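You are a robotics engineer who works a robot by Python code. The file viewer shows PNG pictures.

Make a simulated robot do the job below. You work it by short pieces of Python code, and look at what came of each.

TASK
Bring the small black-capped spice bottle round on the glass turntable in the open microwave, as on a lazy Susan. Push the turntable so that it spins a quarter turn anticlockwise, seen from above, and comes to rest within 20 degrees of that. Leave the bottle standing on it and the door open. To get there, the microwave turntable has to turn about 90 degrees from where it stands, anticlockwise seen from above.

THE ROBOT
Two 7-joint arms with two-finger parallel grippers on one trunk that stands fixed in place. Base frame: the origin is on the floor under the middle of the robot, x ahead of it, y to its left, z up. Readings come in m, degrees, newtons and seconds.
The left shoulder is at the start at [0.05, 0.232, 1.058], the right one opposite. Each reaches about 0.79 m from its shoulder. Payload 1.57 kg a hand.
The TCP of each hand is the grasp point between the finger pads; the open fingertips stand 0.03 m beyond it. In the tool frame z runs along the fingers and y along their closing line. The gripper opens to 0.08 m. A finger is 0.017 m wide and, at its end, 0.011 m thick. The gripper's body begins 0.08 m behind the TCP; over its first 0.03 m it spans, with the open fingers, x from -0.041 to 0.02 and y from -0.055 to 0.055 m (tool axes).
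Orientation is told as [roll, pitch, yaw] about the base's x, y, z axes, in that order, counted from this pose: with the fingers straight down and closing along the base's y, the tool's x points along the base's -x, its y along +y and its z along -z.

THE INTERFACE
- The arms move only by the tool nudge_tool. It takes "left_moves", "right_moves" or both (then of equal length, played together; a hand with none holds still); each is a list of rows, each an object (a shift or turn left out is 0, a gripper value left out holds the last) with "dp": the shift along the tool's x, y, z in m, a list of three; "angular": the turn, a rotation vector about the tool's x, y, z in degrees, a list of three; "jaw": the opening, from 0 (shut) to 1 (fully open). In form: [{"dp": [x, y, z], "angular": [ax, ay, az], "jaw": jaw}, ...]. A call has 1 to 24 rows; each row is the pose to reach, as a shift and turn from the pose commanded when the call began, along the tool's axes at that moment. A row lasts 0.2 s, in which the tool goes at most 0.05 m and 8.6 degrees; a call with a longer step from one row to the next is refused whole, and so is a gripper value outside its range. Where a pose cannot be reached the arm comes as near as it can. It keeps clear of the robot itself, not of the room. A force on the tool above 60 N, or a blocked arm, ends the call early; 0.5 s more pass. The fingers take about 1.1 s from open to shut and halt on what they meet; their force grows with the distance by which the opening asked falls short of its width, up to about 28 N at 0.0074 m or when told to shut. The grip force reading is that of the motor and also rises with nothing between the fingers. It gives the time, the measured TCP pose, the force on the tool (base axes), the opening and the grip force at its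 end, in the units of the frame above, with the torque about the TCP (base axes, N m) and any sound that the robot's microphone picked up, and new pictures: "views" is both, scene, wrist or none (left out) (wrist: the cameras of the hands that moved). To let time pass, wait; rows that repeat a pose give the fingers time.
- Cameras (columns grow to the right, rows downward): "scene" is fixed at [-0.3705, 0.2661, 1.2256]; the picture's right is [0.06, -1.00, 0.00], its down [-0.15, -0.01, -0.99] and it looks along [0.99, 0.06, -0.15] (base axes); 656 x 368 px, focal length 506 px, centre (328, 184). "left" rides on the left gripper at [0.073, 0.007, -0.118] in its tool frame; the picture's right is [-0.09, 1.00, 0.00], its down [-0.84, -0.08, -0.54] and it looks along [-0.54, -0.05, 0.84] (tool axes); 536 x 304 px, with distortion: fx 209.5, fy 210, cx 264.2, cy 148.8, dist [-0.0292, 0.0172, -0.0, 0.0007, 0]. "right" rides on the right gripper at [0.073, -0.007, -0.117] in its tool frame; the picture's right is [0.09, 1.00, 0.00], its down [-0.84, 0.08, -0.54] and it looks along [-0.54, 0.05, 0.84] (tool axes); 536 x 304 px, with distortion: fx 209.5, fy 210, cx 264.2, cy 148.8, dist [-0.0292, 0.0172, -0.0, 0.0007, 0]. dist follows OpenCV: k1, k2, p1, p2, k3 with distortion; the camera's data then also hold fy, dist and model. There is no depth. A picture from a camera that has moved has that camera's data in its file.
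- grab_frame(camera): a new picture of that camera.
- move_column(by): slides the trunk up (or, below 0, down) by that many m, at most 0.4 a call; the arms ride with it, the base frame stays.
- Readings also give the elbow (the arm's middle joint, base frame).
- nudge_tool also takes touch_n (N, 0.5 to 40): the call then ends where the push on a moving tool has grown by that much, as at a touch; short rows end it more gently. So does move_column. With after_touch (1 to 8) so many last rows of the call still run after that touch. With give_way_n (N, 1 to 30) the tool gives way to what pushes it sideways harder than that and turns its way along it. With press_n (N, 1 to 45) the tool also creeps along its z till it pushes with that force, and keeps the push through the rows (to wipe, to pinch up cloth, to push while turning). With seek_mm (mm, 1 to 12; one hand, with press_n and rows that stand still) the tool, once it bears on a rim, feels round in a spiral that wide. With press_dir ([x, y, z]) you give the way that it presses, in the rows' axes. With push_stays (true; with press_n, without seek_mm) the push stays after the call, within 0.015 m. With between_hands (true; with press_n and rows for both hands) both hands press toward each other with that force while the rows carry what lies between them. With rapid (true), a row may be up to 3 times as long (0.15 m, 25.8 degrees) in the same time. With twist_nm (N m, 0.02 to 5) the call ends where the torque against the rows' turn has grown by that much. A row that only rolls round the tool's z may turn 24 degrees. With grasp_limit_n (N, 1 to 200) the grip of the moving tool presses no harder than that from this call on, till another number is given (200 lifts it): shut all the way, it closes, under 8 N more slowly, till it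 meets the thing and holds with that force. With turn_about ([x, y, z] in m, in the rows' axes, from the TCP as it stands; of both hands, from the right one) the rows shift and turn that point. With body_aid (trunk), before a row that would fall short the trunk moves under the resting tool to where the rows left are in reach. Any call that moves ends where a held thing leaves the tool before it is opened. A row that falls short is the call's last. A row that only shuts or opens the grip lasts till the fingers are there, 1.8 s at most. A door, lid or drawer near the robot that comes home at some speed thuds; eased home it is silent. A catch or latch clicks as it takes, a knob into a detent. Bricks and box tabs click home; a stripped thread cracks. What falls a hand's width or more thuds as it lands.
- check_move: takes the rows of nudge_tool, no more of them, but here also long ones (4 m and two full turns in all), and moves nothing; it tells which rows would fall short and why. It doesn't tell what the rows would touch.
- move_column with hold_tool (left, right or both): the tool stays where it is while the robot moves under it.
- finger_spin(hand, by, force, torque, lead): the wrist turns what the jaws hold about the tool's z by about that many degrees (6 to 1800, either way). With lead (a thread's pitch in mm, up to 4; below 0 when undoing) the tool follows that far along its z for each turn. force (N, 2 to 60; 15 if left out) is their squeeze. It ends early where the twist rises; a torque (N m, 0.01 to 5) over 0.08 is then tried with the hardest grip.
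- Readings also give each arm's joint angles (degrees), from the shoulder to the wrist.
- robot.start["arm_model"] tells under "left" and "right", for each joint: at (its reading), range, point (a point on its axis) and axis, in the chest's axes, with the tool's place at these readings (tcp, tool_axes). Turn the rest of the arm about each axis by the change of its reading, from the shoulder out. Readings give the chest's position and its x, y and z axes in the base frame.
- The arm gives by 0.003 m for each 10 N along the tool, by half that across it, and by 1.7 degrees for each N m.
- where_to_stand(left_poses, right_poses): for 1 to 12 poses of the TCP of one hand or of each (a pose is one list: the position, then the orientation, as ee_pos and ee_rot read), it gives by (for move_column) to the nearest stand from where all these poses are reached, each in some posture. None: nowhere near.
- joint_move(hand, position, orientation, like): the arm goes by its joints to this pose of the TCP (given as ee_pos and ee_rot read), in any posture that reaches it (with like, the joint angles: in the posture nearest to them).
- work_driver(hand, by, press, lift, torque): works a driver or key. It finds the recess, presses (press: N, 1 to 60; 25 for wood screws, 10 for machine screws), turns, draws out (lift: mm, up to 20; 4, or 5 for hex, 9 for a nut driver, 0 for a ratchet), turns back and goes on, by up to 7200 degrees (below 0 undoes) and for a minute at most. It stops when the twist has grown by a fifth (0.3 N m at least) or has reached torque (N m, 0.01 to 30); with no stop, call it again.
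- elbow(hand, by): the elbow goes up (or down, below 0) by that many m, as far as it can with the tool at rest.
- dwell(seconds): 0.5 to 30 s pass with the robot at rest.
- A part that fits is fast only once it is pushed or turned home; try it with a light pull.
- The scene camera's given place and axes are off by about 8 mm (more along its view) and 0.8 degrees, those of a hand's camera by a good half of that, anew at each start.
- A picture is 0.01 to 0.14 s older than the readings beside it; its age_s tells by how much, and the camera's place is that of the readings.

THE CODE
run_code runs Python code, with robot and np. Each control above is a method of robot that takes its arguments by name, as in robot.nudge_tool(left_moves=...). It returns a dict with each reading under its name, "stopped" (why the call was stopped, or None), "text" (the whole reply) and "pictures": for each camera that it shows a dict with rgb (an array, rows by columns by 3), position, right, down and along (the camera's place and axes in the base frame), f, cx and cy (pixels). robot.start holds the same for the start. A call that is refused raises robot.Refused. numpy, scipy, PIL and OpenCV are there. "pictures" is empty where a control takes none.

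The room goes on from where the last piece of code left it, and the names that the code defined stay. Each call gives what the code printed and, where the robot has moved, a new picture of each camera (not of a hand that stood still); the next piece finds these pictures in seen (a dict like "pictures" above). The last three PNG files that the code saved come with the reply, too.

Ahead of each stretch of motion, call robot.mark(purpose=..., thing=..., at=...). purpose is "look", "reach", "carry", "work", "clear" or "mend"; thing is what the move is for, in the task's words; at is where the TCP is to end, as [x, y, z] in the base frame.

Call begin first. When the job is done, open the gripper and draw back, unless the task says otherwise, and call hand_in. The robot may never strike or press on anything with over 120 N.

Request:
begin()

```text
The code runs in /workdir/runs/start0.
clock: 0.0
left_ee_pos: [0.2523, 0.3242, 1.2235]
left_ee_rot: [0.0, -0.1, 0.0]
left_ft_force: [0.2, 0.1, -0.7]
left_moment: [0.02, -0.01, -0.01]
left_finger_gap: 0.0796
left_grasp_force: 0.0
left_joint angles: [13.0, 143.3, 22.7, 90.5, -29.9, 115.2, -159.7]
left_elbow: [0.0158, 0.4016, 1.2967]
right_ee_pos: [0.3444, 0.0353, 1.2189]
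right_ee_rot: [0.0, 0.0, 0.0]
right_ft_force: [-0.1, 0.1, -0.4]
right_moment: [0.0, 0.0, 0.01]
right_finger_gap: 0.08
right_grasp_force: 0.1
right_joint angles: [144.3, -5.5, -96.1, 48.9, -39.3, 115.2, -116.6]
right_elbow: [0.2204, -0.1835, 1.2891]
trunk travel left (down, up): [-0.226, 0.217]
chest position: [-0.0001, 0.0013, 1.0588]
chest axes: [[1.0, 0.0, 0.0], [0.0, 1.0, 0.0], [0.0, 0.0, 1.0]]
at 0 s; pictures: scene, right, left
```

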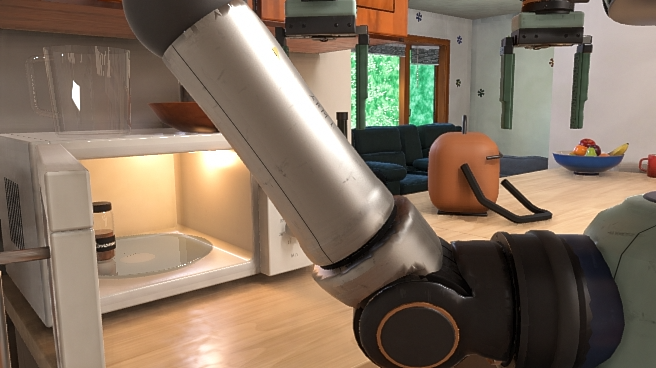

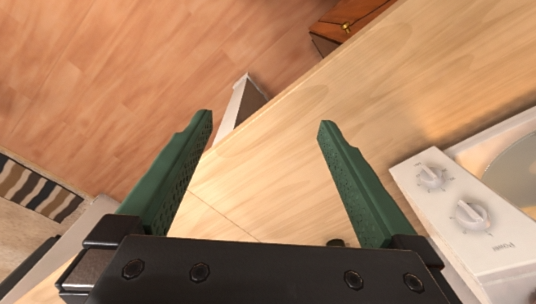

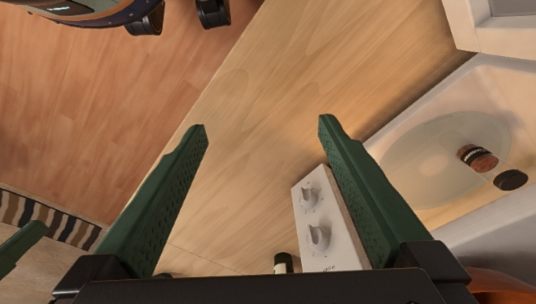

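```python
from PIL import Image
import cv2
P=robot.start['pictures']
for k,v in P.items():
    print(k,{a:b for a,b in v.items() if a!='rgb'})
print(robot.start['arm_model'])
print([k for k in robot.start])
def save(im,name,s=2,box=None):
    if box: im=im[box[1]:box[3],box[0]:box[2]]
    Image.fromarray(cv2.resize(im,None,fx=s,fy=s,interpolation=cv2.INTER_CUBIC)).save(name)
save(P['scene']['rgb'],'s.png',4,(0,110,330,368))
save(P['left']['rgb'],'l.png',5,(280,0,536,304))
save(P['right']['rgb'],'r.png',3)
```

```text
scene {'position': array([-0.3705,  0.2661,  1.2256]), 'right': array([ 0.0641, -0.9979,  0.    ]), 'down': array([-0.1501, -0.0096, -0.9886]), 'along': array([ 0.9866,  0.0634, -0.1504]), 'f': 505.5, 'cx': 328.0, 'cy': 184.0, 'age_s': 0.032}
right {'position': array([0.2719, 0.0278, 1.3365]), 'right': array([-0.0899,  0.9959,  0.0019]), 'down': array([0.8365, 0.0745, 0.5427]), 'along': array([ 0.5405,  0.0504, -0.8399]), 'f': 209.5, 'cx': 264.2, 'cy': 148.8, 'fy': 210.0, 'dist': array([-0.0292,  0.0172, -0.    ,  0.0007,  0.    ]), 'model': 'radial', 'age_s': 0.025}
left {'position': array([0.1778, 0.3319, 1.3416]), 'right': array([ 9.170e-02,  9.958e-01, -8.000e-04]), 'down': array([ 0.8362, -0.0766,  0.543 ]), 'along': array([ 0.5407, -0.0505, -0.8398]), 'f': 209.5, 'cx': 264.2, 'cy': 148.8, 'fy': 210.0, 'dist': array([-0.0292,  0.0172, -0.    ,  0.0007,  0.    ]), 'model': 'radial', 'age_s': 0.025}
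{'left': {'at': [13.0, 143.3, 22.69, 90.5, -29.86, 115.16, -159.67], 'range': [[-66.0, 170.0], [-23.0, 147.0], [-147.0, 147.0], [2.0, 144.0], [-164.0, 164.0], [-115.0, 115.0], [-172.0, 172.0]], 'point': [[0.05, 0.1677, 0.0], [0.05, 0.2321, 0.0], [0.0341, 0.2849, 0.069], [0.0138, 0.4019, 0.2387], [0.0878, 0.3851, 0.2932], [0.2523, 0.3242, 0.3756], [0.2523, 0.3242, 0.3206]], 'axis': [[0.0, -1.0, 0.0], [0.9744, 0.0, 0.2249], [0.1803, -0.5977, -0.7812], [0.4998, 0.7397, -0.4506], [-0.8487, 0.3144, -0.4253], [0.3474, 0.9377, 0.0], [-0.0002, 0.0001, 1.0]], 'slides': [False, False, False, False, False, False, False], 'tcp': [0.2523, 0.3242, 0.1656], 'tool_axes': [[-1.0, -0.0001, -0.0002], [-0.0001, 1.0, -0.0001], [0.0002, -0.0001, -1.0]]}, 'right': {'at': [144.28, -5.55, -96.08, 48.87, -39.26, 115.16, -116.6], 'range': [[-66.0, 170.0], [-23.0, 147.0], [-147.0, 147.0], [2.0, 144.0], [-164.0, 164.0], [-115.0, 115.0], [-172.0, 172.0]], 'point': [[0.05, -0.1677, 0.0], [0.05, -0.2321, 0.0], [0.1013, -0.2235, 0.0714], [0.2217, -0.1838, 0.2352], [0.267, -0.1216, 0.2881], [0.3455, 0.0352, 0.3707], [0.3455, 0.0352, 0.3157]], 'axis': [[0.0, -1.0, 0.0], [0.8118, 0.0, -0.5839], [0.5811, 0.0967, 0.808], [-0.8133, 0.1054, 0.5723], [0.4047, 0.809, 0.4262], [-0.8943, 0.4475, -0.0003], [0.0008, 0.0009, -1.0]], 'slides': [False, False, False, False, False, False, False], 'tcp': [0.3456, 0.0354, 0.1607], 'tool_axes': [[-1.0, -0.0003, -0.0008], [-0.0003, 1.0, 0.0009], [0.0008, 0.0009, -1.0]]}}
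['stopped', 'text', 'clock', 'left_ee_pos', 'left_ee_rot', 'left_ft_force', 'left_moment', 'left_finger_gap', 'left_grasp_force', 'left_joint angles', 'left_elbow', 'right_ee_pos', 'right_ee_rot', 'right_ft_force', 'right_moment', 'right_finger_gap', 'right_grasp_force', 'right_joint angles', 'right_elbow', 'trunk travel left (down, up)', 'chest position', 'chest axes', 'pictures', 'arm_model']
at 0 s; pictures: s.png, l.png, r.png
```

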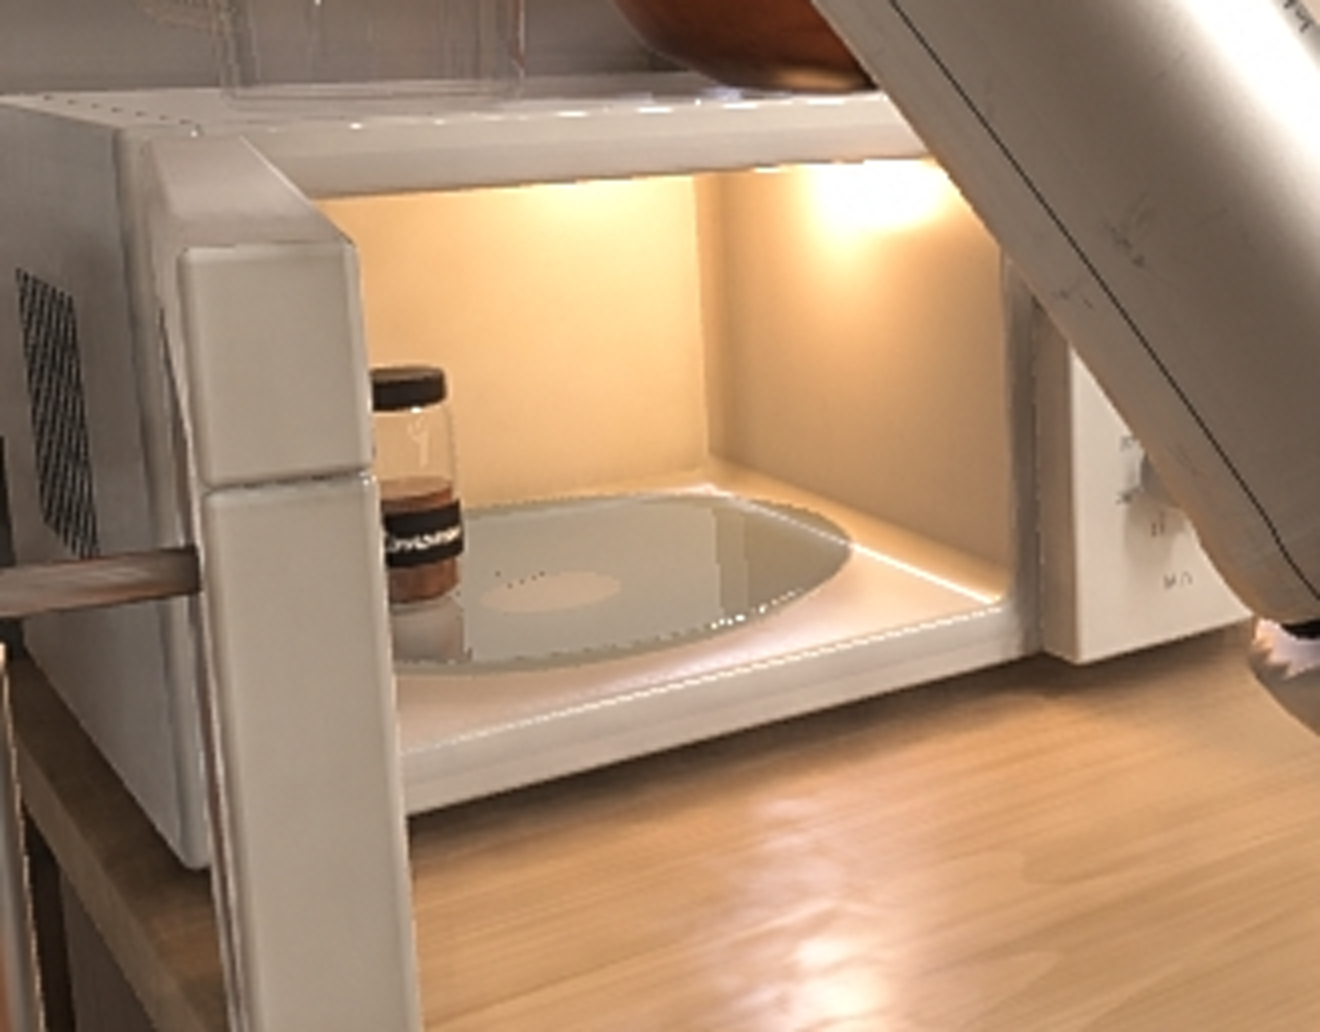

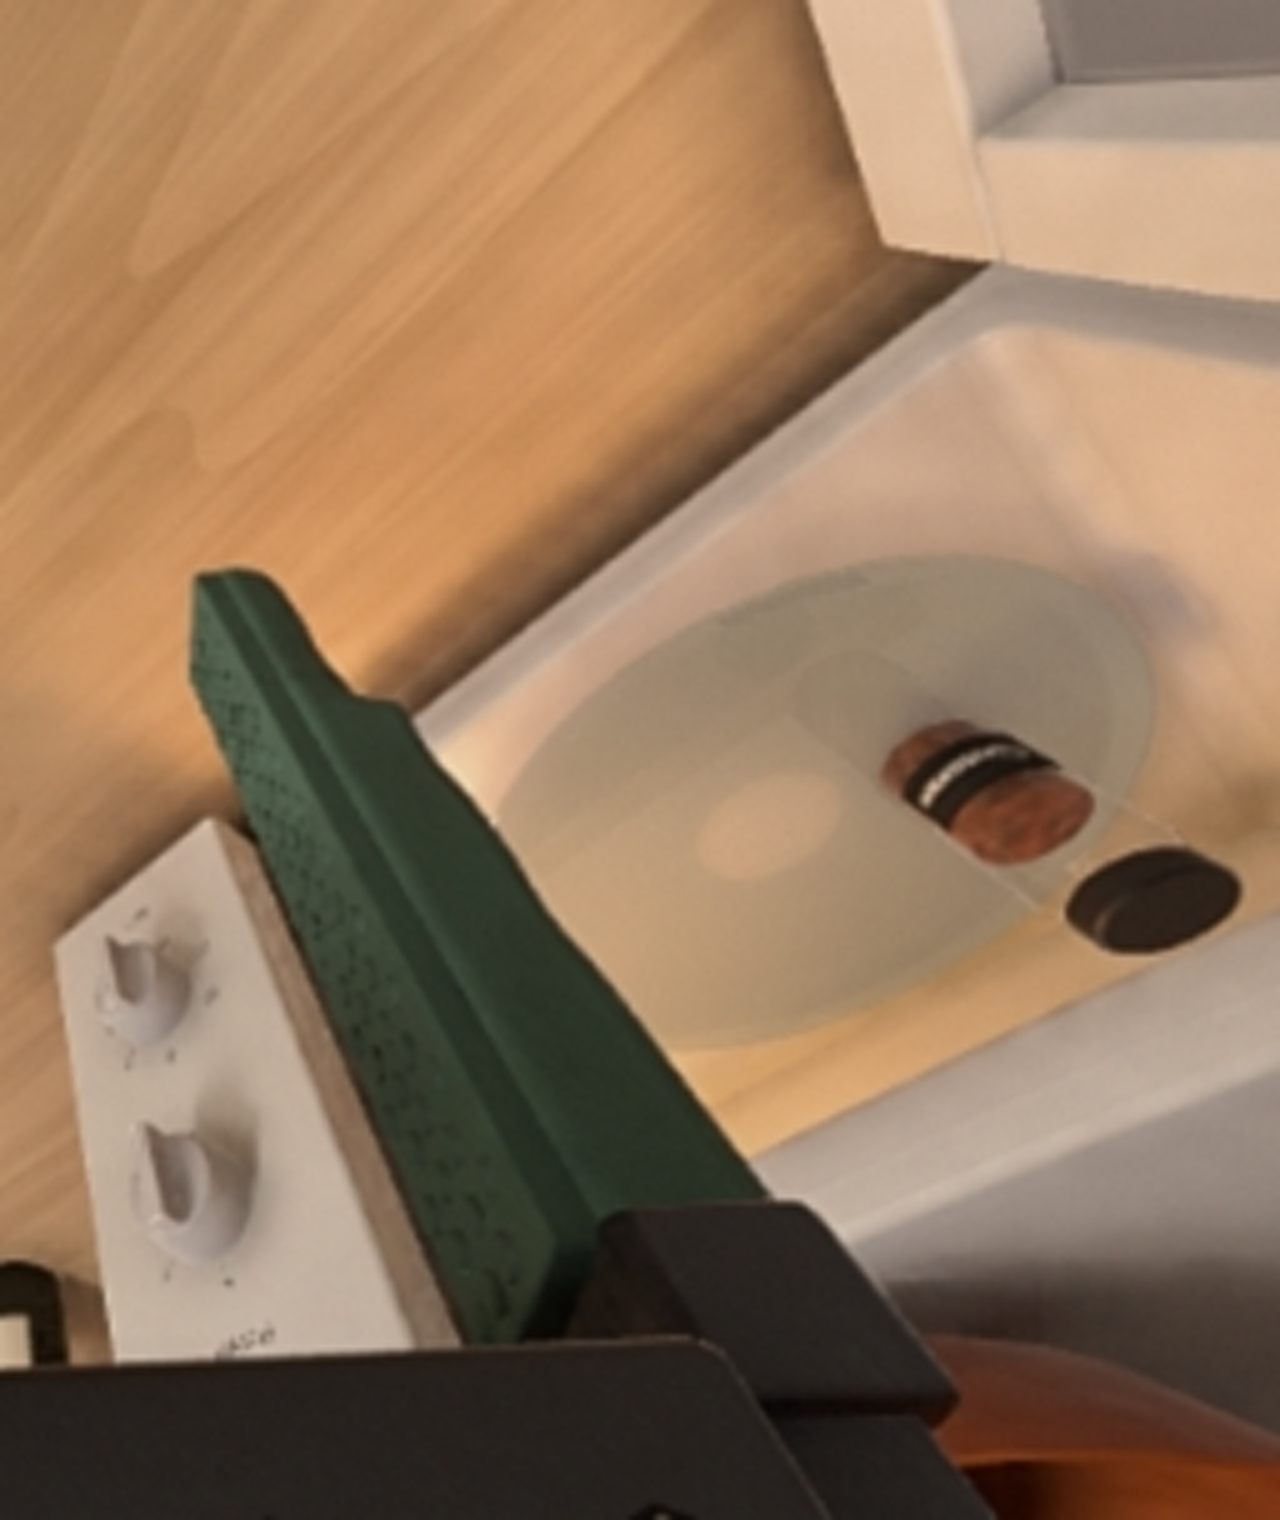

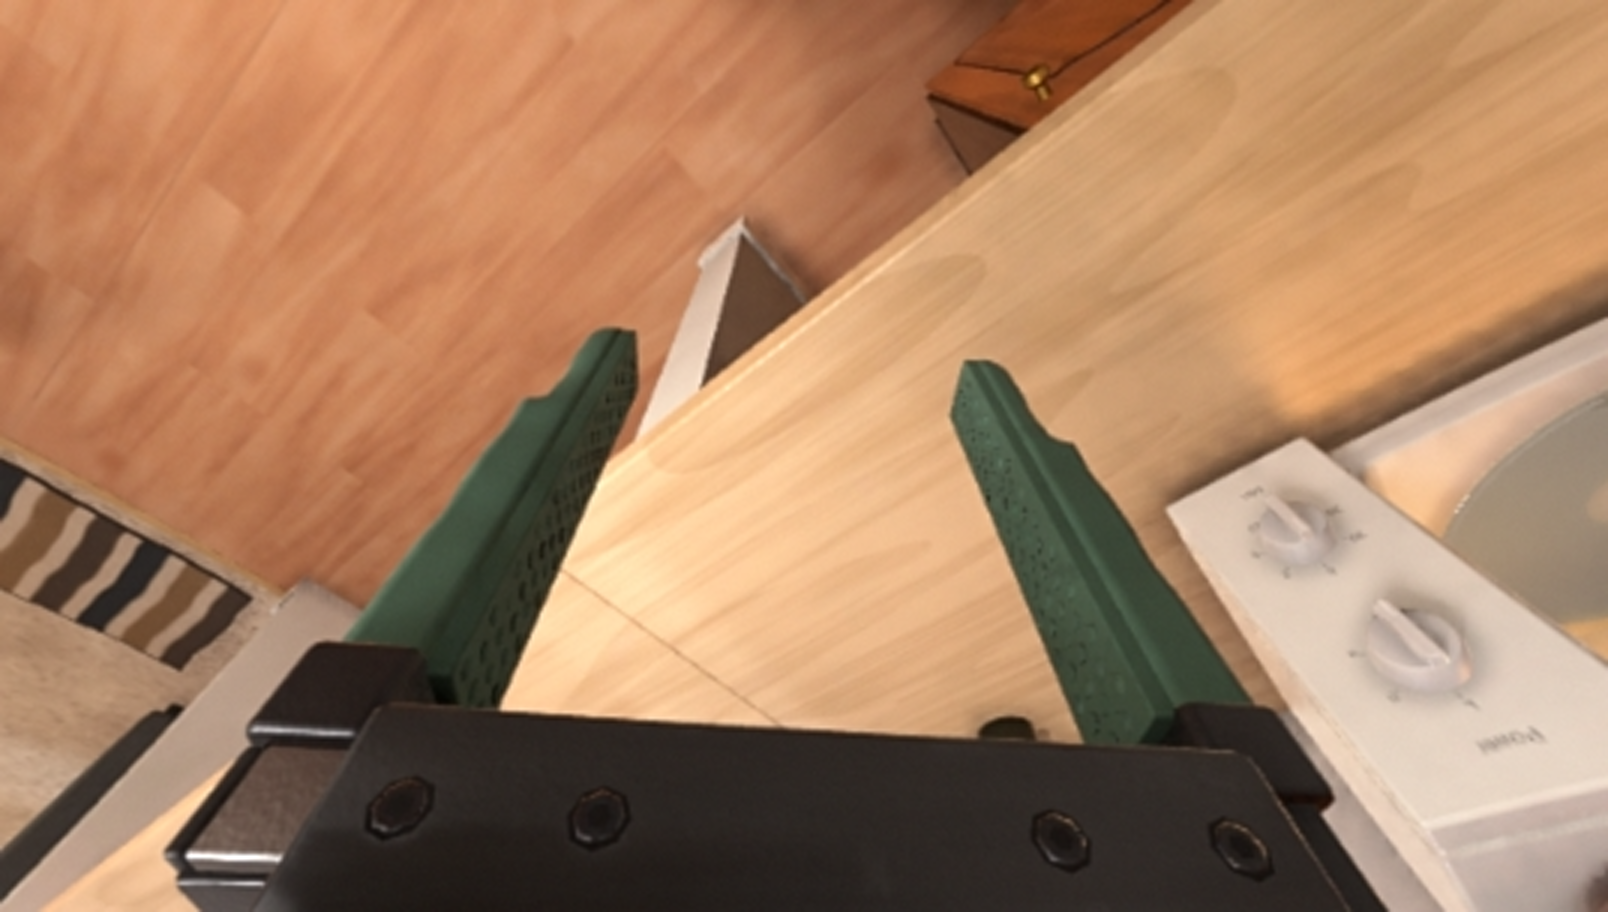

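```python
def ray(c,u,v):
    if 'dist' in c:
        K=np.array([[c['f'],0,c['cx']],[0,c['fy'],c['cy']],[0,0,1]])
        x,y=cv2.undistortPoints(np.array([[[u,v]]],float),K,np.array(c['dist']))[0,0]
    else: x,y=(u-c['cx'])/c['f'],(v-c['cy'])/c['f']
    d=x*c['right']+y*c['down']+c['along']; return np.array(c['position']),d/np.linalg.norm(d)
def proj(c,p):
    p=np.atleast_2d(p)-c['position']
    q=np.stack([p@c['right'],p@c['down'],p@c['along']],1)
    K=np.array([[c['f'],0,c['cx']],[0,c.get('fy',c['f']),c['cy']],[0,0,1]])
    return cv2.projectPoints(q,np.zeros(3),np.zeros(3),K,np.array(c.get('dist',np.zeros(5)),float))[0][:,0]
def tri(*rs):
    A=np.zeros((3,3));b=np.zeros(3)
    for o,d in rs:
        M=np.eye(3)-np.outer(d,d);A+=M;b+=M@o
    p=np.linalg.solve(A,b)
    return p.round(4),[round(float(np.linalg.norm(np.cross(p-o,d))),4) for o,d in rs]
def onz(r,z):
    o,d=r;return o+d*(z-o[2])/d[2]
S=lambda x,y:ray(P['scene'],(x+.5)/4-.5,110+(y+.5)/4-.5)
L=lambda x,y:ray(P['left'],280+(x+.5)/5-.5,(y+.5)/5-.5)
R=lambda x,y:ray(P['right'],(x+.5)/3-.5,(y+.5)/3-.5)
print('hub',tri(S(550,592),L(768,826)))
print('cap',tri(S(403,372),L(1168,912)))
print('panel bl',tri(S(1080,664),L(215,818),R(1302,437)),tri(L(215,818),R(1302,437)))
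print('panel br',tri(L(55,943),R(1168,508)))
print('knob1',tri(L(130,965),R(1285,512)))
print('knob2',tri(L(168,1175),R(1405,635)))
for z in [.93,.94,.95,.96]:
    print(z)
    for nm,rs in [('L',[L(*p) for p in [(500,810),(560,722),(700,622),(850,565),(950,553),(1060,572),(1130,630),(1155,705),(1130,790),(1000,932),(850,1015),(700,1048)]]),('S',[S(*p) for p in [(400,673),(500,675),(600,665),(700,640),(800,598),(852,548),(810,513),(700,493),(600,493),(480,505)]])]:
        q=np.array([onz(r,z)[:2] for r in rs])
        s=np.linalg.lstsq(np.c_[2*q,np.ones(len(q))],(q**2).sum(1),rcond=None)[0]
        rr=np.sqrt(s[2]+s[0]**2+s[1]**2)
        print(nm,s[:2].round(4),rr.round(4),np.std(np.linalg.norm(q-s[:2],axis=1)).round(4))
```

```text
hub (array([0.5012, 0.6814, 0.958 ]), [0.0098, 0.0098])
cap (array([0.452 , 0.7164, 1.0716]), [0.0104, 0.0104])
panel bl (array([0.4901, 0.4361, 0.9325]), [0.0112, 0.0092, 0.0035]) (array([0.4927, 0.4442, 0.9307]), [0.0036, 0.0036])
panel br (array([0.5651, 0.3646, 0.9349]), [0.0027, 0.0027])
knob1 (array([0.5134, 0.3912, 1.0037]), [0.0041, 0.0041])
knob2 (array([0.5146, 0.3882, 1.1082]), [0.0033, 0.0033])
0.93
L [0.5394 0.7335] 0.1534 0.0009
S [0.609  0.7312] 0.1626 0.0043
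0.94
L [0.5306 0.7237] 0.1497 0.0009
S [0.5758 0.7154] 0.1571 0.0042
0.95
L [0.5218 0.7139] 0.1459 0.0008
S [0.5427 0.6997] 0.1516 0.0041
0.96
L [0.513  0.7042] 0.1422 0.0008
S [0.5096 0.684 ] 0.1461 0.0039
at 0 s; pictures: none, as the robot has not moved
```

```python
from scipy.spatial.transform import Rotation as Rot
from scipy.optimize import least_squares
a=onz(L(412,722),.932);b=onz(L(990,265),.932);print('front bottom edge',a,b,np.degrees(np.arctan2(*(a-b)[1::-1])))
print('R front bottom',onz(R(1335,448),.932),onz(R(1606,318),.932))
print('S front bottom',onz(S(410,815),.932),onz(S(1035,655),.932),onz(S(195,868),.932))
print('door bottom inner',onz(L(885,245),.932),onz(L(808,0),.932))
Lf=lambda u,v:ray(P['left'],u,v)
print('counter edge',onz(Lf(264,0),.92),onz(Lf(130,200),.92),onz(R(1195,0),.92),onz(R(610,465),.92))
fr=(a-b)/np.linalg.norm(a-b); fn=np.array([-fr[1],fr[0],0])
def onpl(r,p,n):
    o,d=r;return o+d*((p-o)@n)/(d@n)
for nm,r in [('L cav bl',L(995,332)),('L cav top',L(1278,915)),('L cav top2',L(750,1160)),('L top',L(1278,1070)),('S cav br',S(1005,605)),('S cav top',S(320,200)),('S cav top2',S(930,158)),('S top l',S(120,130)),('S top r',S(880,95))]:
    print(nm,onpl(r,a,fn).round(3))
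for z in [1.17,1.18,1.19]:
    print(z,[onz(S(*p),z).round(3) for p in [(182,252),(355,240),(150,140),(245,138)]])
save(P['scene']['rgb'],'s.png',3)
save(P['left']['rgb'],'l.png',3)
```

```text
front bottom edge [0.44897688 0.53283597 0.932     ] [0.27111693 0.70963716 0.932     ] -44.82895714518855
R front bottom [0.49548592 0.47076812 0.932     ] [0.37983747 0.59006483 0.932     ]
S front bottom [0.29872692 0.63496906 0.932     ] [0.48832809 0.44590267 0.932     ] [0.25098315 0.68509533 0.932     ]
door bottom inner [0.26053677 0.66986265 0.932     ] [0.18430125 0.61575724 0.932     ]
counter edge [0.15783299 0.33293905 0.92      ] [ 0.58863429 -0.09523071  0.92      ] [0.23176031 0.24463833 0.92      ] [ 0.56980875 -0.09298328  0.92      ]
L cav bl [0.287 0.694 0.962]
L cav top [0.363 0.618 1.165]
L cav top2 [0.447 0.535 1.164]
L top [0.381 0.6   1.192]
S cav br [0.517 0.465 0.946]
S cav top [0.318 0.663 1.152]
S cav top2 [0.494 0.488 1.153]
S top l [0.276 0.705 1.18 ]
S top r [0.477 0.505 1.182]
1.17 [array([0.043, 0.536, 1.17 ]), array([0.066, 0.51 , 1.17 ]), array([0.358, 0.75 , 1.17 ]), array([0.37, 0.72, 1.17])]
1.18 [array([-0.031,  0.487,  1.18 ]), array([-0.012,  0.466,  1.18 ]), array([0.227, 0.663, 1.18 ]), array([0.237, 0.639, 1.18 ])]
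1.19 [array([-0.105,  0.439,  1.19 ]), array([-0.091,  0.422,  1.19 ]), array([0.096, 0.576, 1.19 ]), array([0.104, 0.557, 1.19 ])]
at 0 s; pictures: s.png, l.png
```

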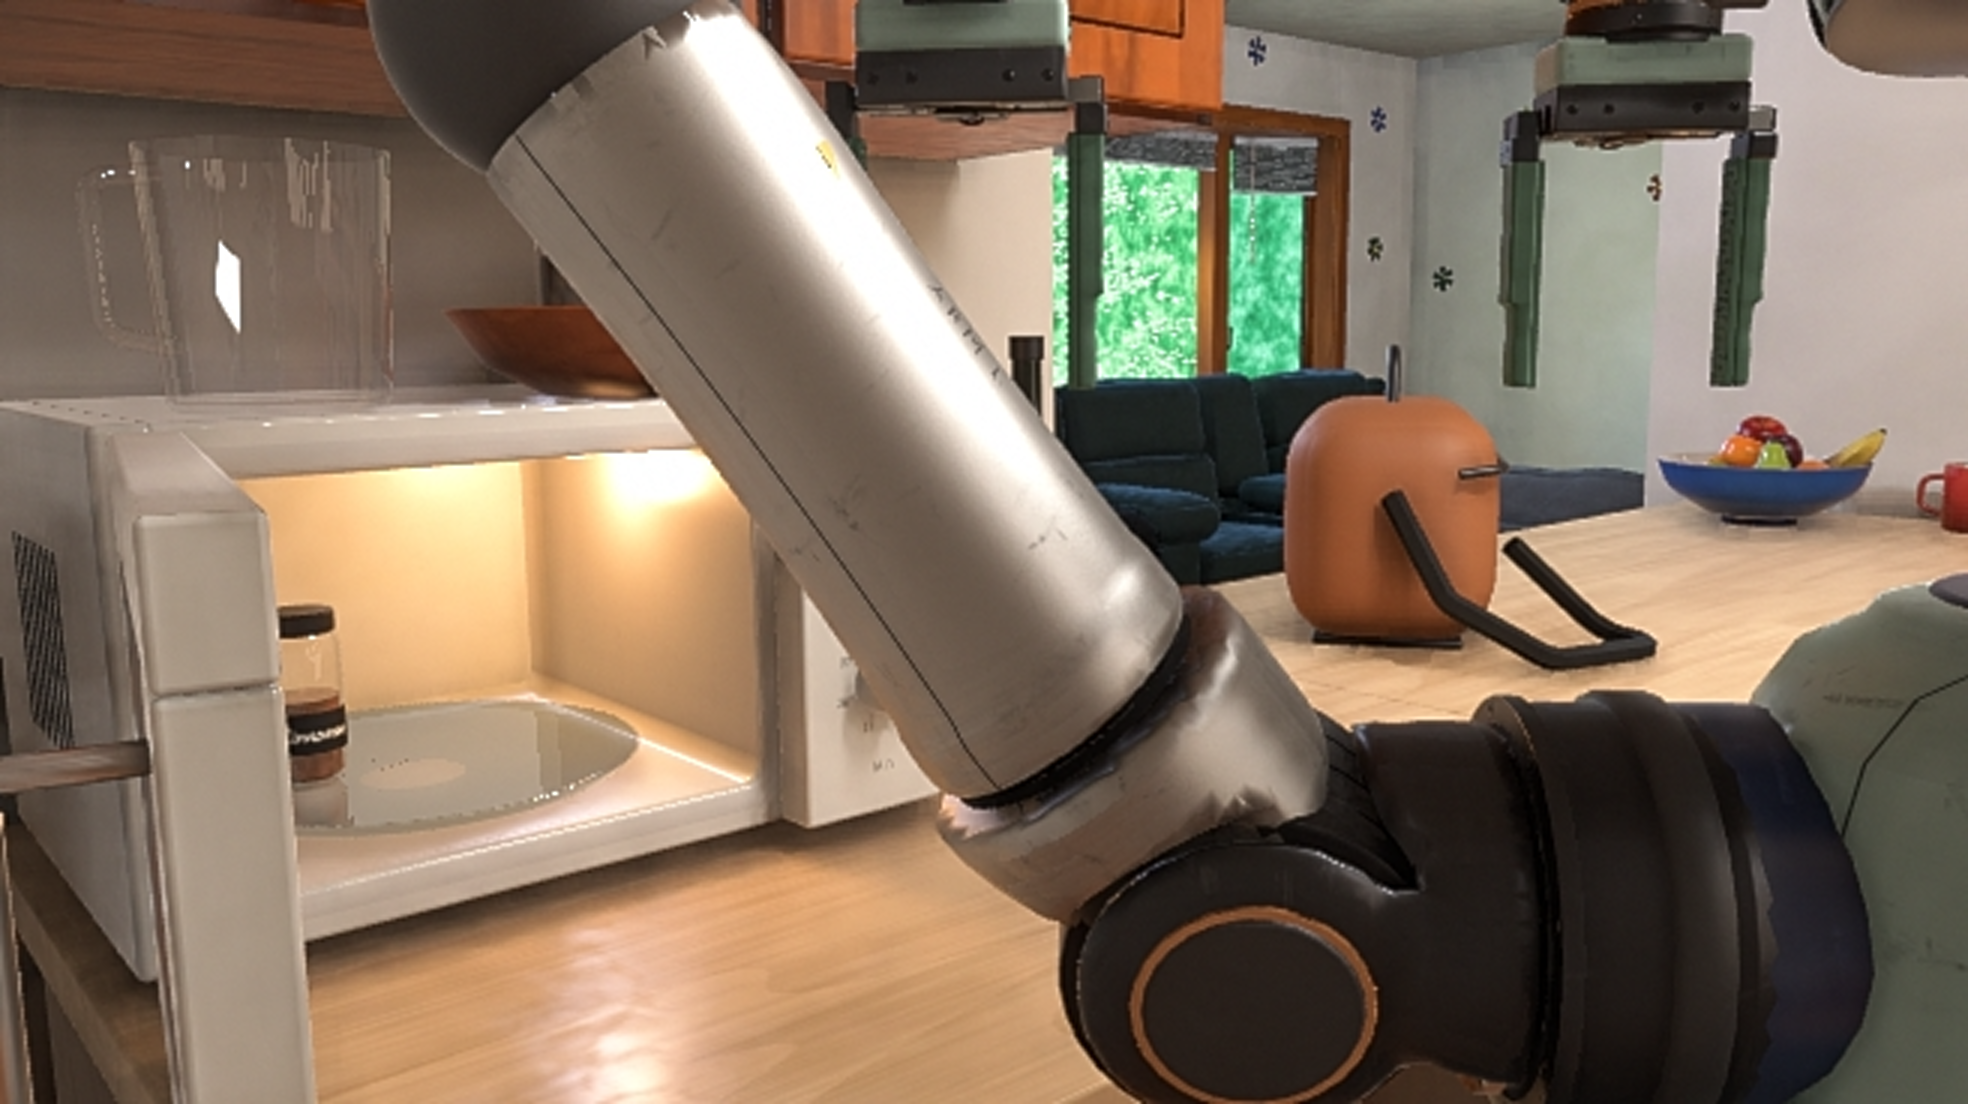

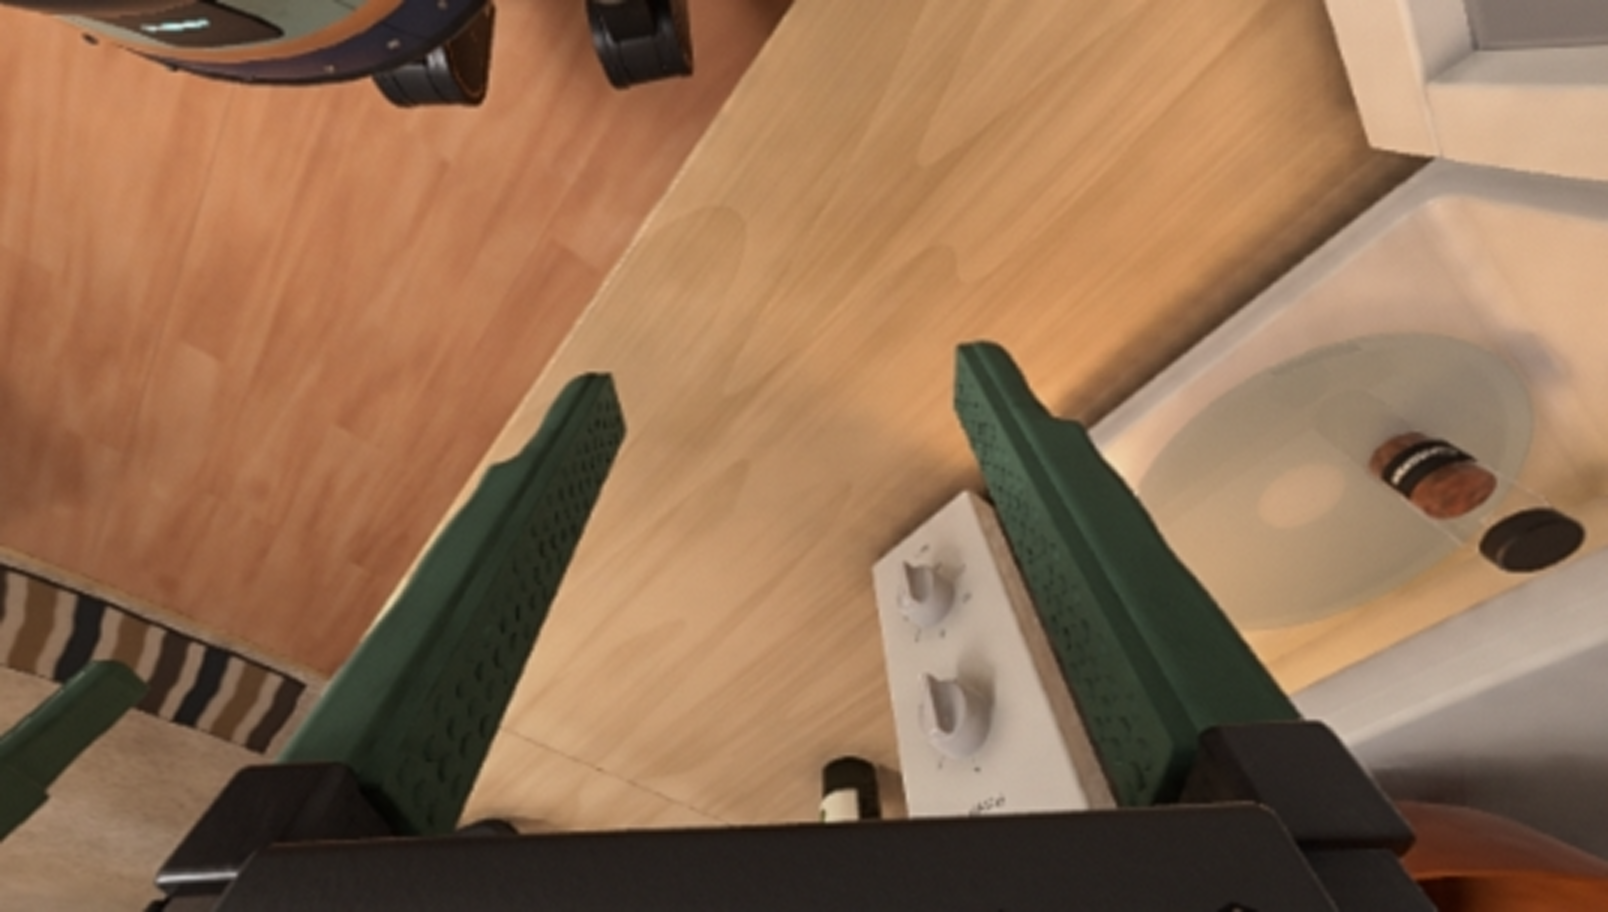

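```python
AM=robot.start['arm_model']['left']
def fk(q,chest=np.array([0,0.0013,1.0588])):
    Rm=np.eye(3);t=np.zeros(3);pts=[];axs=[]
    for i in range(7):
        p=np.array(AM['point'][i]);ax=np.array(AM['axis'][i]);ax/=np.linalg.norm(ax)
        pts.append(Rm@p+t+chest);axs.append(Rm@ax)
        Ri=Rot.from_rotvec(ax*np.radians(q[i]-AM['at'][i])).as_matrix()
        t=t+Rm@(p-Ri@p);Rm=Rm@Ri
    return Rm@np.array(AM['tcp'])+t+chest,Rm@np.array(AM['tool_axes']).T,np.array(pts),np.array(axs)
R0=np.diag([-1.,1,-1])
def ori(rpy): return Rot.from_euler('xyz',rpy,degrees=True).as_matrix()@R0
lo,hi=np.array(AM['range']).T
def ik(q,p,Rm):
    q=np.array(q,float)
    for it in range(60):
        t,Rc,pts,axs=fk(q)
        e=np.r_[p-t,0.3*Rot.from_matrix(Rm@Rc.T).as_rotvec()]
        if np.linalg.norm(e)<1e-5:break
        J=np.r_[np.cross(axs,t-pts).T,0.3*axs.T]
        for k in range(3):
            dq=J.T@np.linalg.solve(J@J.T+1e-4*np.eye(6),e)
            bad=((q>=hi)&(dq>0))|((q<=lo)&(dq<0))
            if not bad.any():break
            J[:,bad]=0
        q=np.clip(q+np.degrees(dq),lo,hi)
    return q
def rows(p0,Rs,poses,jaws=None):
    out=[]
    for i,(p,Rm) in enumerate(poses):
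        d={'dp':(Rs.T@(p-p0)).tolist(),'angular':np.degrees(Rot.from_matrix(Rs.T@Rm).as_rotvec()).tolist()}
        if jaws is not None:d['jaw']=float(jaws[i])
        out.append(d)
    return out
nn=np.array([.7071,.7071,0]);rr=np.array([.7071,-.7071,0]);Z=np.array([0,0,1.])
C=np.array([.513,.700,.96])
doorD=lambda p:(p[0]-.255)*.579-(p[1]-.655)*.816
def tippose(th,rad=.112,h=0,pitch=-47,yaw=None):
    t=np.radians(th);tip=C+rad*(np.sin(t)*rr-np.cos(t)*nn)+h*Z
    Rm=ori([0,pitch,yaw if yaw is not None else 50-th*8/45])
    return tip-Rm@np.array([.0085,0,.03]),Rm
p0=np.array(robot.start['left_ee_pos']);Rs=ori(robot.start['left_ee_rot'])
def interp(p0,Ra,p1,Rb,n):
    rv=Rot.from_matrix(Ra.T@Rb).as_rotvec()
    return [(p0+(p1-p0)*s,Ra@Rot.from_rotvec(rv*s).as_matrix()) for s in np.arange(1,n+1)/n]
p2,R2=tippose(-40,h=.02)
p1=p2-0.11*nn+0.05*Z+0.02*rr
print(p1,p2)
path=interp(p0,Rs,p1,R2,12)+interp(p1,R2,p2,R2,4)+[tippose(t) for t in range(-40,51,15)]
q=robot.start['left_joint angles']
for p,Rm in path:
    q=ik(q,p,Rm);t,_,pts,_=fk(q)
    print(p.round(3),q.round(0),'el',pts[3].round(3),round(doorD(pts[3]),3),'wr',pts[5].round(3),round(doorD(pts[5]),3),'front',round(.688-pts[5]@nn,3),np.linalg.norm(t-p).round(4))
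print(robot.check_move(left_moves=rows(p0,Rs,path)))
```

```text
[0.32902209 0.58475944 1.05667646] [0.39266109 0.67668244 1.00667646]
[0.259 0.346 1.21 ] [  16.  141.   20.   94.  -35.  111. -157.] el [0.003 0.414 1.288] 0.051 wr [0.246 0.338 1.419] 0.253 front 0.275 0.0
[0.265 0.368 1.196] [  19.  139.   16.   98.  -40.  108. -154.] el [-0.006  0.424  1.277] 0.038 wr [0.24  0.351 1.404] 0.239 front 0.27 0.0
[0.271 0.389 1.182] [  22.  137.   13.  101.  -46.  104. -152.] el [-0.015  0.433  1.266] 0.025 wr [0.235 0.364 1.387] 0.226 front 0.265 0.0
[0.278 0.411 1.168] [  26.  135.    8.  104.  -51.  100. -148.] el [-0.022  0.441  1.255] 0.014 wr [0.231 0.375 1.369] 0.215 front 0.259 0.0
[0.284 0.433 1.154] [  29.  133.    4.  108.  -57.   97. -145.] el [-0.029  0.449  1.245] 0.004 wr [0.228 0.386 1.351] 0.204 front 0.254 0.0
[0.291 0.454 1.14 ] [  32.  131.   -1.  110.  -63.   93. -141.] el [-0.036  0.455  1.234] -0.005 wr [0.227 0.397 1.332] 0.195 front 0.247 0.0
[0.297 0.476 1.126] [  35.  130.   -6.  113.  -69.   89. -137.] el [-0.041  0.46   1.225] -0.012 wr [0.226 0.407 1.311] 0.186 front 0.24 0.0
[0.303 0.498 1.112] [  37.  129.  -11.  115.  -75.   85. -132.] el [-0.045  0.464  1.217] -0.018 wr [0.227 0.416 1.29 ] 0.179 front 0.233 0.0
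[0.31  0.52  1.098] [  39.  129.  -17.  117.  -82.   81. -127.] el [-0.047  0.466  1.211] -0.021 wr [0.23  0.426 1.268] 0.172 front 0.224 0.0
[0.316 0.541 1.084] [  39.  128.  -22.  118.  -89.   77. -121.] el [-0.048  0.469  1.208] -0.023 wr [0.234 0.436 1.246] 0.166 front 0.215 0.0
[0.323 0.563 1.071] [  39.  128.  -26.  119.  -96.   73. -114.] el [-0.045  0.472  1.205] -0.024 wr [0.239 0.446 1.223] 0.161 front 0.204 0.0
[0.329 0.585 1.057] [  38.  127.  -30.  119. -104.   70. -106.] el [-0.039  0.476  1.202] -0.024 wr [0.246 0.456 1.2  ] 0.157 front 0.192 0.0
[0.345 0.608 1.044] [  35.  123.  -31.  114. -106.   68. -108.] el [-0.024  0.485  1.194] -0.023 wr [0.262 0.479 1.187] 0.148 front 0.165 0.0
[0.361 0.631 1.032] [  32.  120.  -31.  109. -109.   66. -109.] el [-0.008  0.494  1.184] -0.021 wr [0.277 0.502 1.175] 0.138 front 0.137 0.0
[0.377 0.654 1.019] [  29.  116.  -30.  103. -111.   64. -112.] el [0.009 0.503 1.171] -0.019 wr [0.293 0.525 1.162] 0.129 front 0.11 0.0
[0.393 0.677 1.007] [  25.  111.  -26.   96. -113.   63. -115.] el [0.026 0.512 1.154] -0.016 wr [0.309 0.548 1.15 ] 0.119 front 0.082 0.0
[0.393 0.677 0.987] [  25.  110.  -30.   97. -115.   61. -112.] el [0.026 0.513 1.15 ] -0.016 wr [0.309 0.548 1.13 ] 0.119 front 0.082 0.0
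[0.398 0.649 0.987] [  25.  111.  -29.  102. -116.   61. -110.] el [0.025 0.512 1.153] -0.017 wr [0.309 0.524 1.13 ] 0.139 front 0.099 0.0
[0.411 0.623 0.987] [  24.  109.  -25.  105. -117.   64. -110.] el [0.031 0.514 1.147] -0.015 wr [0.316 0.502 1.13 ] 0.16 front 0.109 0.0
[0.43  0.602 0.987] [  19.  105.  -16.  105. -119.   68. -111.] el [0.046 0.52  1.13 ] -0.011 wr [0.33  0.486 1.13 ] 0.181 front 0.111 0.0
[0.455 0.587 0.987] [   2.   99.    4.  103. -122.   72. -114.] el [0.068 0.524 1.106] -0.001 wr [0.349 0.475 1.13 ] 0.201 front 0.105 0.0
[0.482 0.579 0.987] [ -14.  106.   14.   99. -117.   64. -113.] el [0.089 0.515 1.137] 0.018 wr [0.371 0.472 1.13 ] 0.216 front 0.092 0.0
[0.511 0.578 0.987] [ -23.  112.   18.   93. -112.   57. -114.] el [0.112 0.505 1.158] 0.04 wr [0.395 0.477 1.13 ] 0.226 front 0.072 0.0
{'stopped': None, 'text': 'every row is in reach', 'every row is in reach': '', 'pictures': {}}
at 0 s; pictures: scene
```

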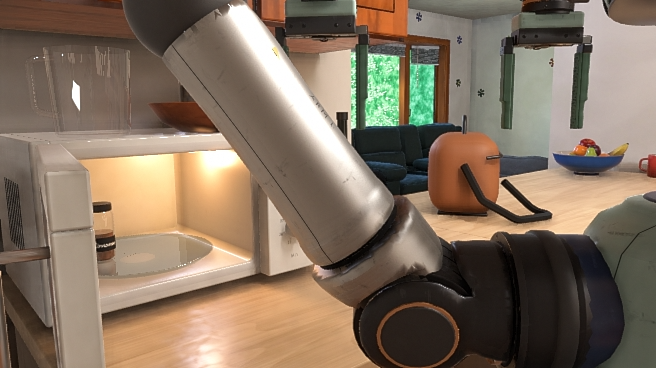

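```python
w=onpl(ray(P['scene'],0,28.3),1.09*nn,nn);print('cab bottom at wall',w)
c=onz(ray(P['scene'],407,36),w[2]);print('cab front',c,c@nn)
c=onz(ray(P['scene'],265,21),w[2]);print('cab front',c,c@nn)
for up in [.12,.2]:
  for hold in [True]:
    print('up',up)
    q=robot.start['left_joint angles']
    for s in np.linspace(0,up,10): q=ik(q,p0-s*Z,Rs)
    print(q.round(0),fk(q)[2][3]+up*Z)
    for i,(p,Rm) in enumerate(path):
        q=ik(q,p-up*Z,Rm);t,_,pts,_=fk(q);pts=pts+up*Z
        if i%2==0:print(p.round(3),q.round(0),'el',pts[3].round(3),round(doorD(pts[3]),3),'wr',pts[5].round(3))
```

```text
cab bottom at wall [0.58631397 0.95516403 1.37434851]
cab front [0.74270752 0.1700929  1.37434851] 0.6454411770922612
cab front [0.53678767 0.43471308 1.37434851] 0.6869481756511314
up 0.12
[  19.  132.   14.  117.  -37.   99. -151.] [1.20770465e-03 4.48214037e-01 1.37525487e+00]
[0.259 0.346 1.21 ] [  23.  130.    9.  119.  -43.   96. -148.] el [-0.008  0.457  1.363] 0.009 wr [0.246 0.338 1.419]
[0.271 0.389 1.182] [  32.  127.   -3.  124.  -56.   91. -142.] el [-0.026  0.47   1.338] -0.011 wr [0.235 0.364 1.387]
[0.284 0.433 1.154] [  39.  126.  -16.  128.  -69.   83. -136.] el [-0.042  0.475  1.322] -0.025 wr [0.228 0.386 1.351]
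[0.297 0.476 1.126] [  42.  127.  -29.  130.  -83.   74. -127.] el [-0.051  0.474  1.317] -0.03 wr [0.226 0.407 1.311]
[0.31  0.52  1.098] [  41.  127.  -39.  131.  -99.   66. -113.] el [-0.048  0.477  1.315] -0.03 wr [0.23  0.426 1.268]
[0.323 0.563 1.071] [  39.  123.  -47.  129. -117.   62.  -96.] el [-0.032  0.488  1.304] -0.03 wr [0.239 0.446 1.223]
[0.345 0.608 1.044] [  36.  116.  -50.  120. -128.   60.  -90.] el [-0.007  0.504  1.281] -0.029 wr [0.262 0.479 1.187]
[0.377 0.654 1.019] [  33.  108.  -49.  106. -129.   56.  -97.] el [0.021 0.519 1.249] -0.024 wr [0.293 0.525 1.162]
[0.393 0.677 0.987] [  31.  101.  -49.   98. -133.   53.  -98.] el [0.04  0.525 1.222] -0.019 wr [0.309 0.548 1.13 ]
[0.411 0.623 0.987] [  31.   99.  -47.  106. -136.   57.  -97.] el [0.044 0.526 1.214] -0.017 wr [0.316 0.502 1.13 ]
[0.455 0.587 0.987] [  33.   89.  -42.  104. -139.   63. -104.] el [0.071 0.528 1.173] -0.003 wr [0.349 0.475 1.13 ]
[0.511 0.578 0.987] [  39.   77.  -39.   94. -140.   65. -118.] el [0.112 0.517 1.126] 0.03 wr [0.395 0.477 1.13 ]
up 0.2
[  21.  126.    5.  130.  -47.   88. -146.] [0.00683083 0.47095532 1.42857707]
[0.259 0.346 1.21 ] [  26.  124.   -2.  132.  -53.   86. -143.] el [-0.004  0.477  1.416] -0.005 wr [0.246 0.338 1.419]
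[0.271 0.389 1.182] [  34.  124.  -18.  135.  -67.   79. -138.] el [-0.026  0.48   1.402] -0.02 wr [0.235 0.364 1.387]
[0.284 0.433 1.154] [  38.  127.  -31.  136.  -81.   69. -130.] el [-0.038  0.476  1.402] -0.024 wr [0.228 0.386 1.351]
[0.297 0.476 1.126] [  36.  127.  -41.  136.  -98.   60. -116.] el [-0.036  0.477  1.401] -0.023 wr [0.226 0.407 1.311]
[0.31  0.52  1.098] [  34.  123.  -50.  134. -117.   56.  -99.] el [-0.022  0.489  1.389] -0.024 wr [0.23  0.426 1.268]
[0.323 0.563 1.071] [  33.  116.  -57.  129. -136.   58.  -82.] el [-0.004  0.505  1.361] -0.028 wr [0.239 0.446 1.223]
[0.345 0.608 1.044] [  32.  109.  -60.  118. -143.   57.  -78.] el [0.017 0.518 1.33 ] -0.026 wr [0.262 0.479 1.187]
[0.377 0.654 1.019] [  31.  100.  -58.  103. -143.   51.  -85.] el [0.041 0.526 1.296] -0.019 wr [0.293 0.525 1.162]
[0.393 0.677 0.987] [  30.   94.  -58.   93. -144.   48.  -88.] el [0.058 0.528 1.265] -0.01 wr [0.309 0.548 1.13 ]
[0.411 0.623 0.987] [  30.   92.  -57.  101. -148.   52.  -87.] el [0.063 0.528 1.259] -0.008 wr [0.316 0.502 1.13 ]
[0.455 0.587 0.987] [  33.   84.  -54.   99. -149.   56.  -95.] el [0.085 0.525 1.227] 0.008 wr [0.349 0.475 1.13 ]
[0.511 0.578 0.987] [  39.   74.  -52.   89. -147.   55. -108.] el [0.119 0.513 1.193] 0.037 wr [0.395 0.477 1.13 ]
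at 0 s; pictures: none, as the robot has not moved
```

```python
robot.mark(purpose='reach',thing='microwave turntable',at=p0.tolist())
r=robot.move_column(by=0.2,hold_tool='left')
print(r['text'])
```

```text
clock: 3.4
left_ee_pos: [0.2523, 0.3231, 1.2215]
left_ee_rot: [0.0, -0.1, 0.0]
left_ft_force: [-0.1, -0.6, 0.0]
left_moment: [-0.02, -0.01, 0.04]
left_finger_gap: 0.0796
left_grasp_force: 0.0
left_joint angles: [20.9, 125.7, 4.7, 129.6, -46.7, 88.5, -146.3]
left_elbow: [0.0076, 0.4669, 1.4249]
right_ee_pos: [0.3459, 0.0344, 1.4186]
right_ee_rot: [0.1, -0.1, 0.0]
right_ft_force: [0.4, -0.6, 0.6]
right_moment: [0.0, -0.02, -0.02]
right_finger_gap: 0.08
right_grasp_force: 0.0
right_joint angles: [144.2, -5.5, -95.9, 49.0, -39.4, 115.2, -116.5]
right_elbow: [0.2203, -0.1839, 1.4905]
trunk travel left (down, up): [-0.426, 0.017]
chest position: [0.0001, 0.0007, 1.2562]
chest axes: [[1.0, 0.0, 0.0], [0.0, 1.0, 0.0], [0.0, 0.0, 1.0]]
at 3 s; pictures: scene, right
```

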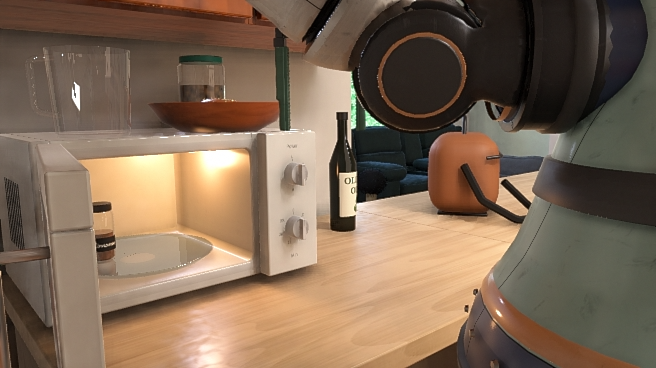

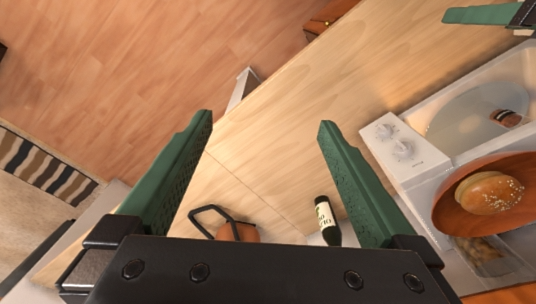

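```python
P1=dict(seen)
CH=np.array(r['chest position']);up=CH-np.array([0,0.0013,1.0588])
p0=np.array(r['left_ee_pos']);Rs=ori(r['left_ee_rot']);q0=r['left_joint angles']
def doorclear(pts):
    out=[]
    for a_,b_ in [(1,3),(3,5),(5,6)]:
        for s in np.linspace(0,1,8):
            p=pts[a_]*(1-s)+pts[b_]*s
            out.append(np.hypot(max(doorD(p),0),max(p[2]-1.19,0)))
    return min(out)
def sim(q,path,verbose=False):
    m=9;mj=0
    for p,Rm in path:
        qn=ik(q,p-up,Rm);mj=max(mj,np.abs(qn-q).max());q=qn;pts=fk(q)[2]+up;c=doorclear(pts);m=min(m,c)
        if verbose:print(p.round(3),q.round(0),'el',pts[3].round(3),'clear',round(c,3),'front',round(.688-pts[5]@nn,3))
    return q,round(m,3),round(mj),pts[3].round(3)
for pitch in [-43,-47]:
  for y1,ya,yb in [(50,50,42),(45,45,45),(40,45,50),(30,42,45),(40,40,40)]:
    p2,R2=tippose(-40,h=.02,pitch=pitch,yaw=ya)
    p1=p2-0.11*nn+0.05*Z+0.02*rr;R1=ori([0,pitch,y1])
    A=interp(p0,Rs,p1,R1,12);B=interp(p1,R1,p2,R2,4)+[tippose(t,pitch=pitch,yaw=ya+(yb-ya)*(t+40)/90) for t in range(-40,51,10)]
    B+=interp(*B[-1],B[-1][0]-.15*nn+.08*Z,B[-1][1],4)
    print(pitch,y1,ya,yb,sim(q0,A+B))
def raise_el(q,dz):
    q=np.array(q,float);t0,Rr,pts,_=fk(q);zt=pts[3][2]+dz
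    for i in range(400):
        t,Rc,pts,axs=fk(q)
        if pts[3][2]>=zt:break
        J=np.r_[np.cross(axs,t-pts).T,axs.T];n_=np.linalg.svd(J)[2][-1]
        if fk(q+n_*.5)[2][3][2]<pts[3][2]:n_=-n_
        q=ik(np.clip(q+n_*.5,lo,hi),t0,Rr)
    return q
p2,R2=tippose(-40,h=.02,pitch=-45,yaw=47);p1=p2-0.11*nn+0.05*Z+0.02*rr
A=interp(p0,Rs,p1,R2,12);B=interp(p1,R2,p2,R2,4)+[tippose(t,pitch=-45,yaw=47) for t in range(-40,51,10)]
for dz in [.05,.08]:
    print('first',dz,raise_el(q0,dz).round(0),sim(raise_el(q0,dz),A+B))
for dz in [.05,.08,.1]:
    qa=sim(q0,A)[0];print('pre',dz,raise_el(qa,dz).round(0),sim(raise_el(qa,dz),B))
```

```text
-43 50 50 42 (array([  43.73986947,   92.63101353,  -52.5865128 ,  127.94940305,
       -137.42185736,   76.08020758,  -93.00945427]), np.float64(0.033), 12, array([0.061, 0.528, 1.263]))
-43 45 45 45 (array([  49.49936372,   90.35342329,  -57.38808545,  127.48841871,
       -137.97365541,   80.1956387 ,  -91.12634637]), np.float64(0.036), 12, array([0.069, 0.527, 1.255]))
-43 40 45 50 (array([  55.03130003,   86.94211281,  -61.79512831,  126.40228237,
       -138.53268391,   86.280341  ,  -87.58975065]), np.float64(0.036), 12, array([0.083, 0.526, 1.245]))
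-43 30 42 45 (array([  62.97900284,   90.31462935,  -70.82277928,  127.48757006,
       -138.00364542,   80.25453582,  -91.19271914]), np.float64(0.032), 12, array([0.068, 0.527, 1.254]))
-43 40 40 40 (array([  53.08849594,   93.68857807,  -62.14570362,  128.1743665 ,
       -137.2356139 ,   73.85216172,  -94.95931422]), np.float64(0.032), 12, array([0.055, 0.528, 1.265]))
-47 50 50 42 (array([  47.31867491,   92.8414162 ,  -59.0071478 ,  130.26826212,
       -144.09558272,   76.21107775,  -88.9352583 ]), np.float64(0.034), 12, array([0.059, 0.528, 1.262]))
-47 45 45 45 (array([  54.11916162,   90.50097182,  -64.87173023,  129.75922018,
       -144.31578669,   80.48528258,  -87.30278694]), np.float64(0.034), 12, array([0.068, 0.527, 1.254]))
-47 40 45 50 (array([  60.53085275,   86.96844786,  -70.23975571,  128.56183272,
       -144.31268023,   86.770354  ,  -83.96927288]), np.float64(0.032), 12, array([0.083, 0.526, 1.245]))
-47 30 42 45 (array([  71.01641346,   90.45727583,  -81.69561762,  129.75799389,
       -144.36114424,   80.57229003,  -87.4257515 ]), np.float64(0.026), 12, array([0.068, 0.527, 1.253]))
-47 40 40 40 (array([  59.01272444,   93.95185257,  -70.81020075,  130.51663832,
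       -144.13623022,   73.90393693,  -90.93600745]), np.float64(0.029), 12, array([0.052, 0.528, 1.263]))
first 0.05 [  21.  141.   -3.  130.  -39.   78. -158.] (array([  33.1553319 ,   68.41107003,  -38.88138544,   87.05675427,
       -149.2700711 ,   64.30375667, -110.95911266]), np.float64(0.021), 14, array([0.129, 0.502, 1.164]))
first 0.08 [  21.  147.   -6.  130.  -34.   74. -163.] (array([  29.28106087,   66.33505785,  -32.53386252,   87.05678548,
       -150.89763981,   65.61909499, -113.47976792]), np.float64(0.021), 18, array([0.127, 0.498, 1.153]))
pre 0.05 [  21.  122.  -57.  124. -145.   40.  -74.] (array([  29.27110354,   66.32878488,  -32.51667784,   87.05678555,
       -150.90244574,   65.62282903, -113.48712711]), np.float64(0.021), 8, array([0.127, 0.498, 1.153]))
pre 0.08 [   8.  127.  -51.  124. -150.   35.  -61.] (array([ -59.44415009,  119.99875207,   18.88794139,   87.05663118,
       -132.6146279 ,   40.22473303,  -74.96321653]), np.float64(0.066), 15, array([0.191, 0.485, 1.318]))
pre 0.1 [  -1.  132.  -48.  124. -157.   31.  -48.] (array([ -55.56957892,  132.58738078,    1.78727501,   87.05810662,
       -131.61482118,   30.3577882 ,  -59.63968117]), np.float64(0.078), 8, array([0.226, 0.449, 1.353]))
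at 3 s; pictures: none, as the robot has not moved
```

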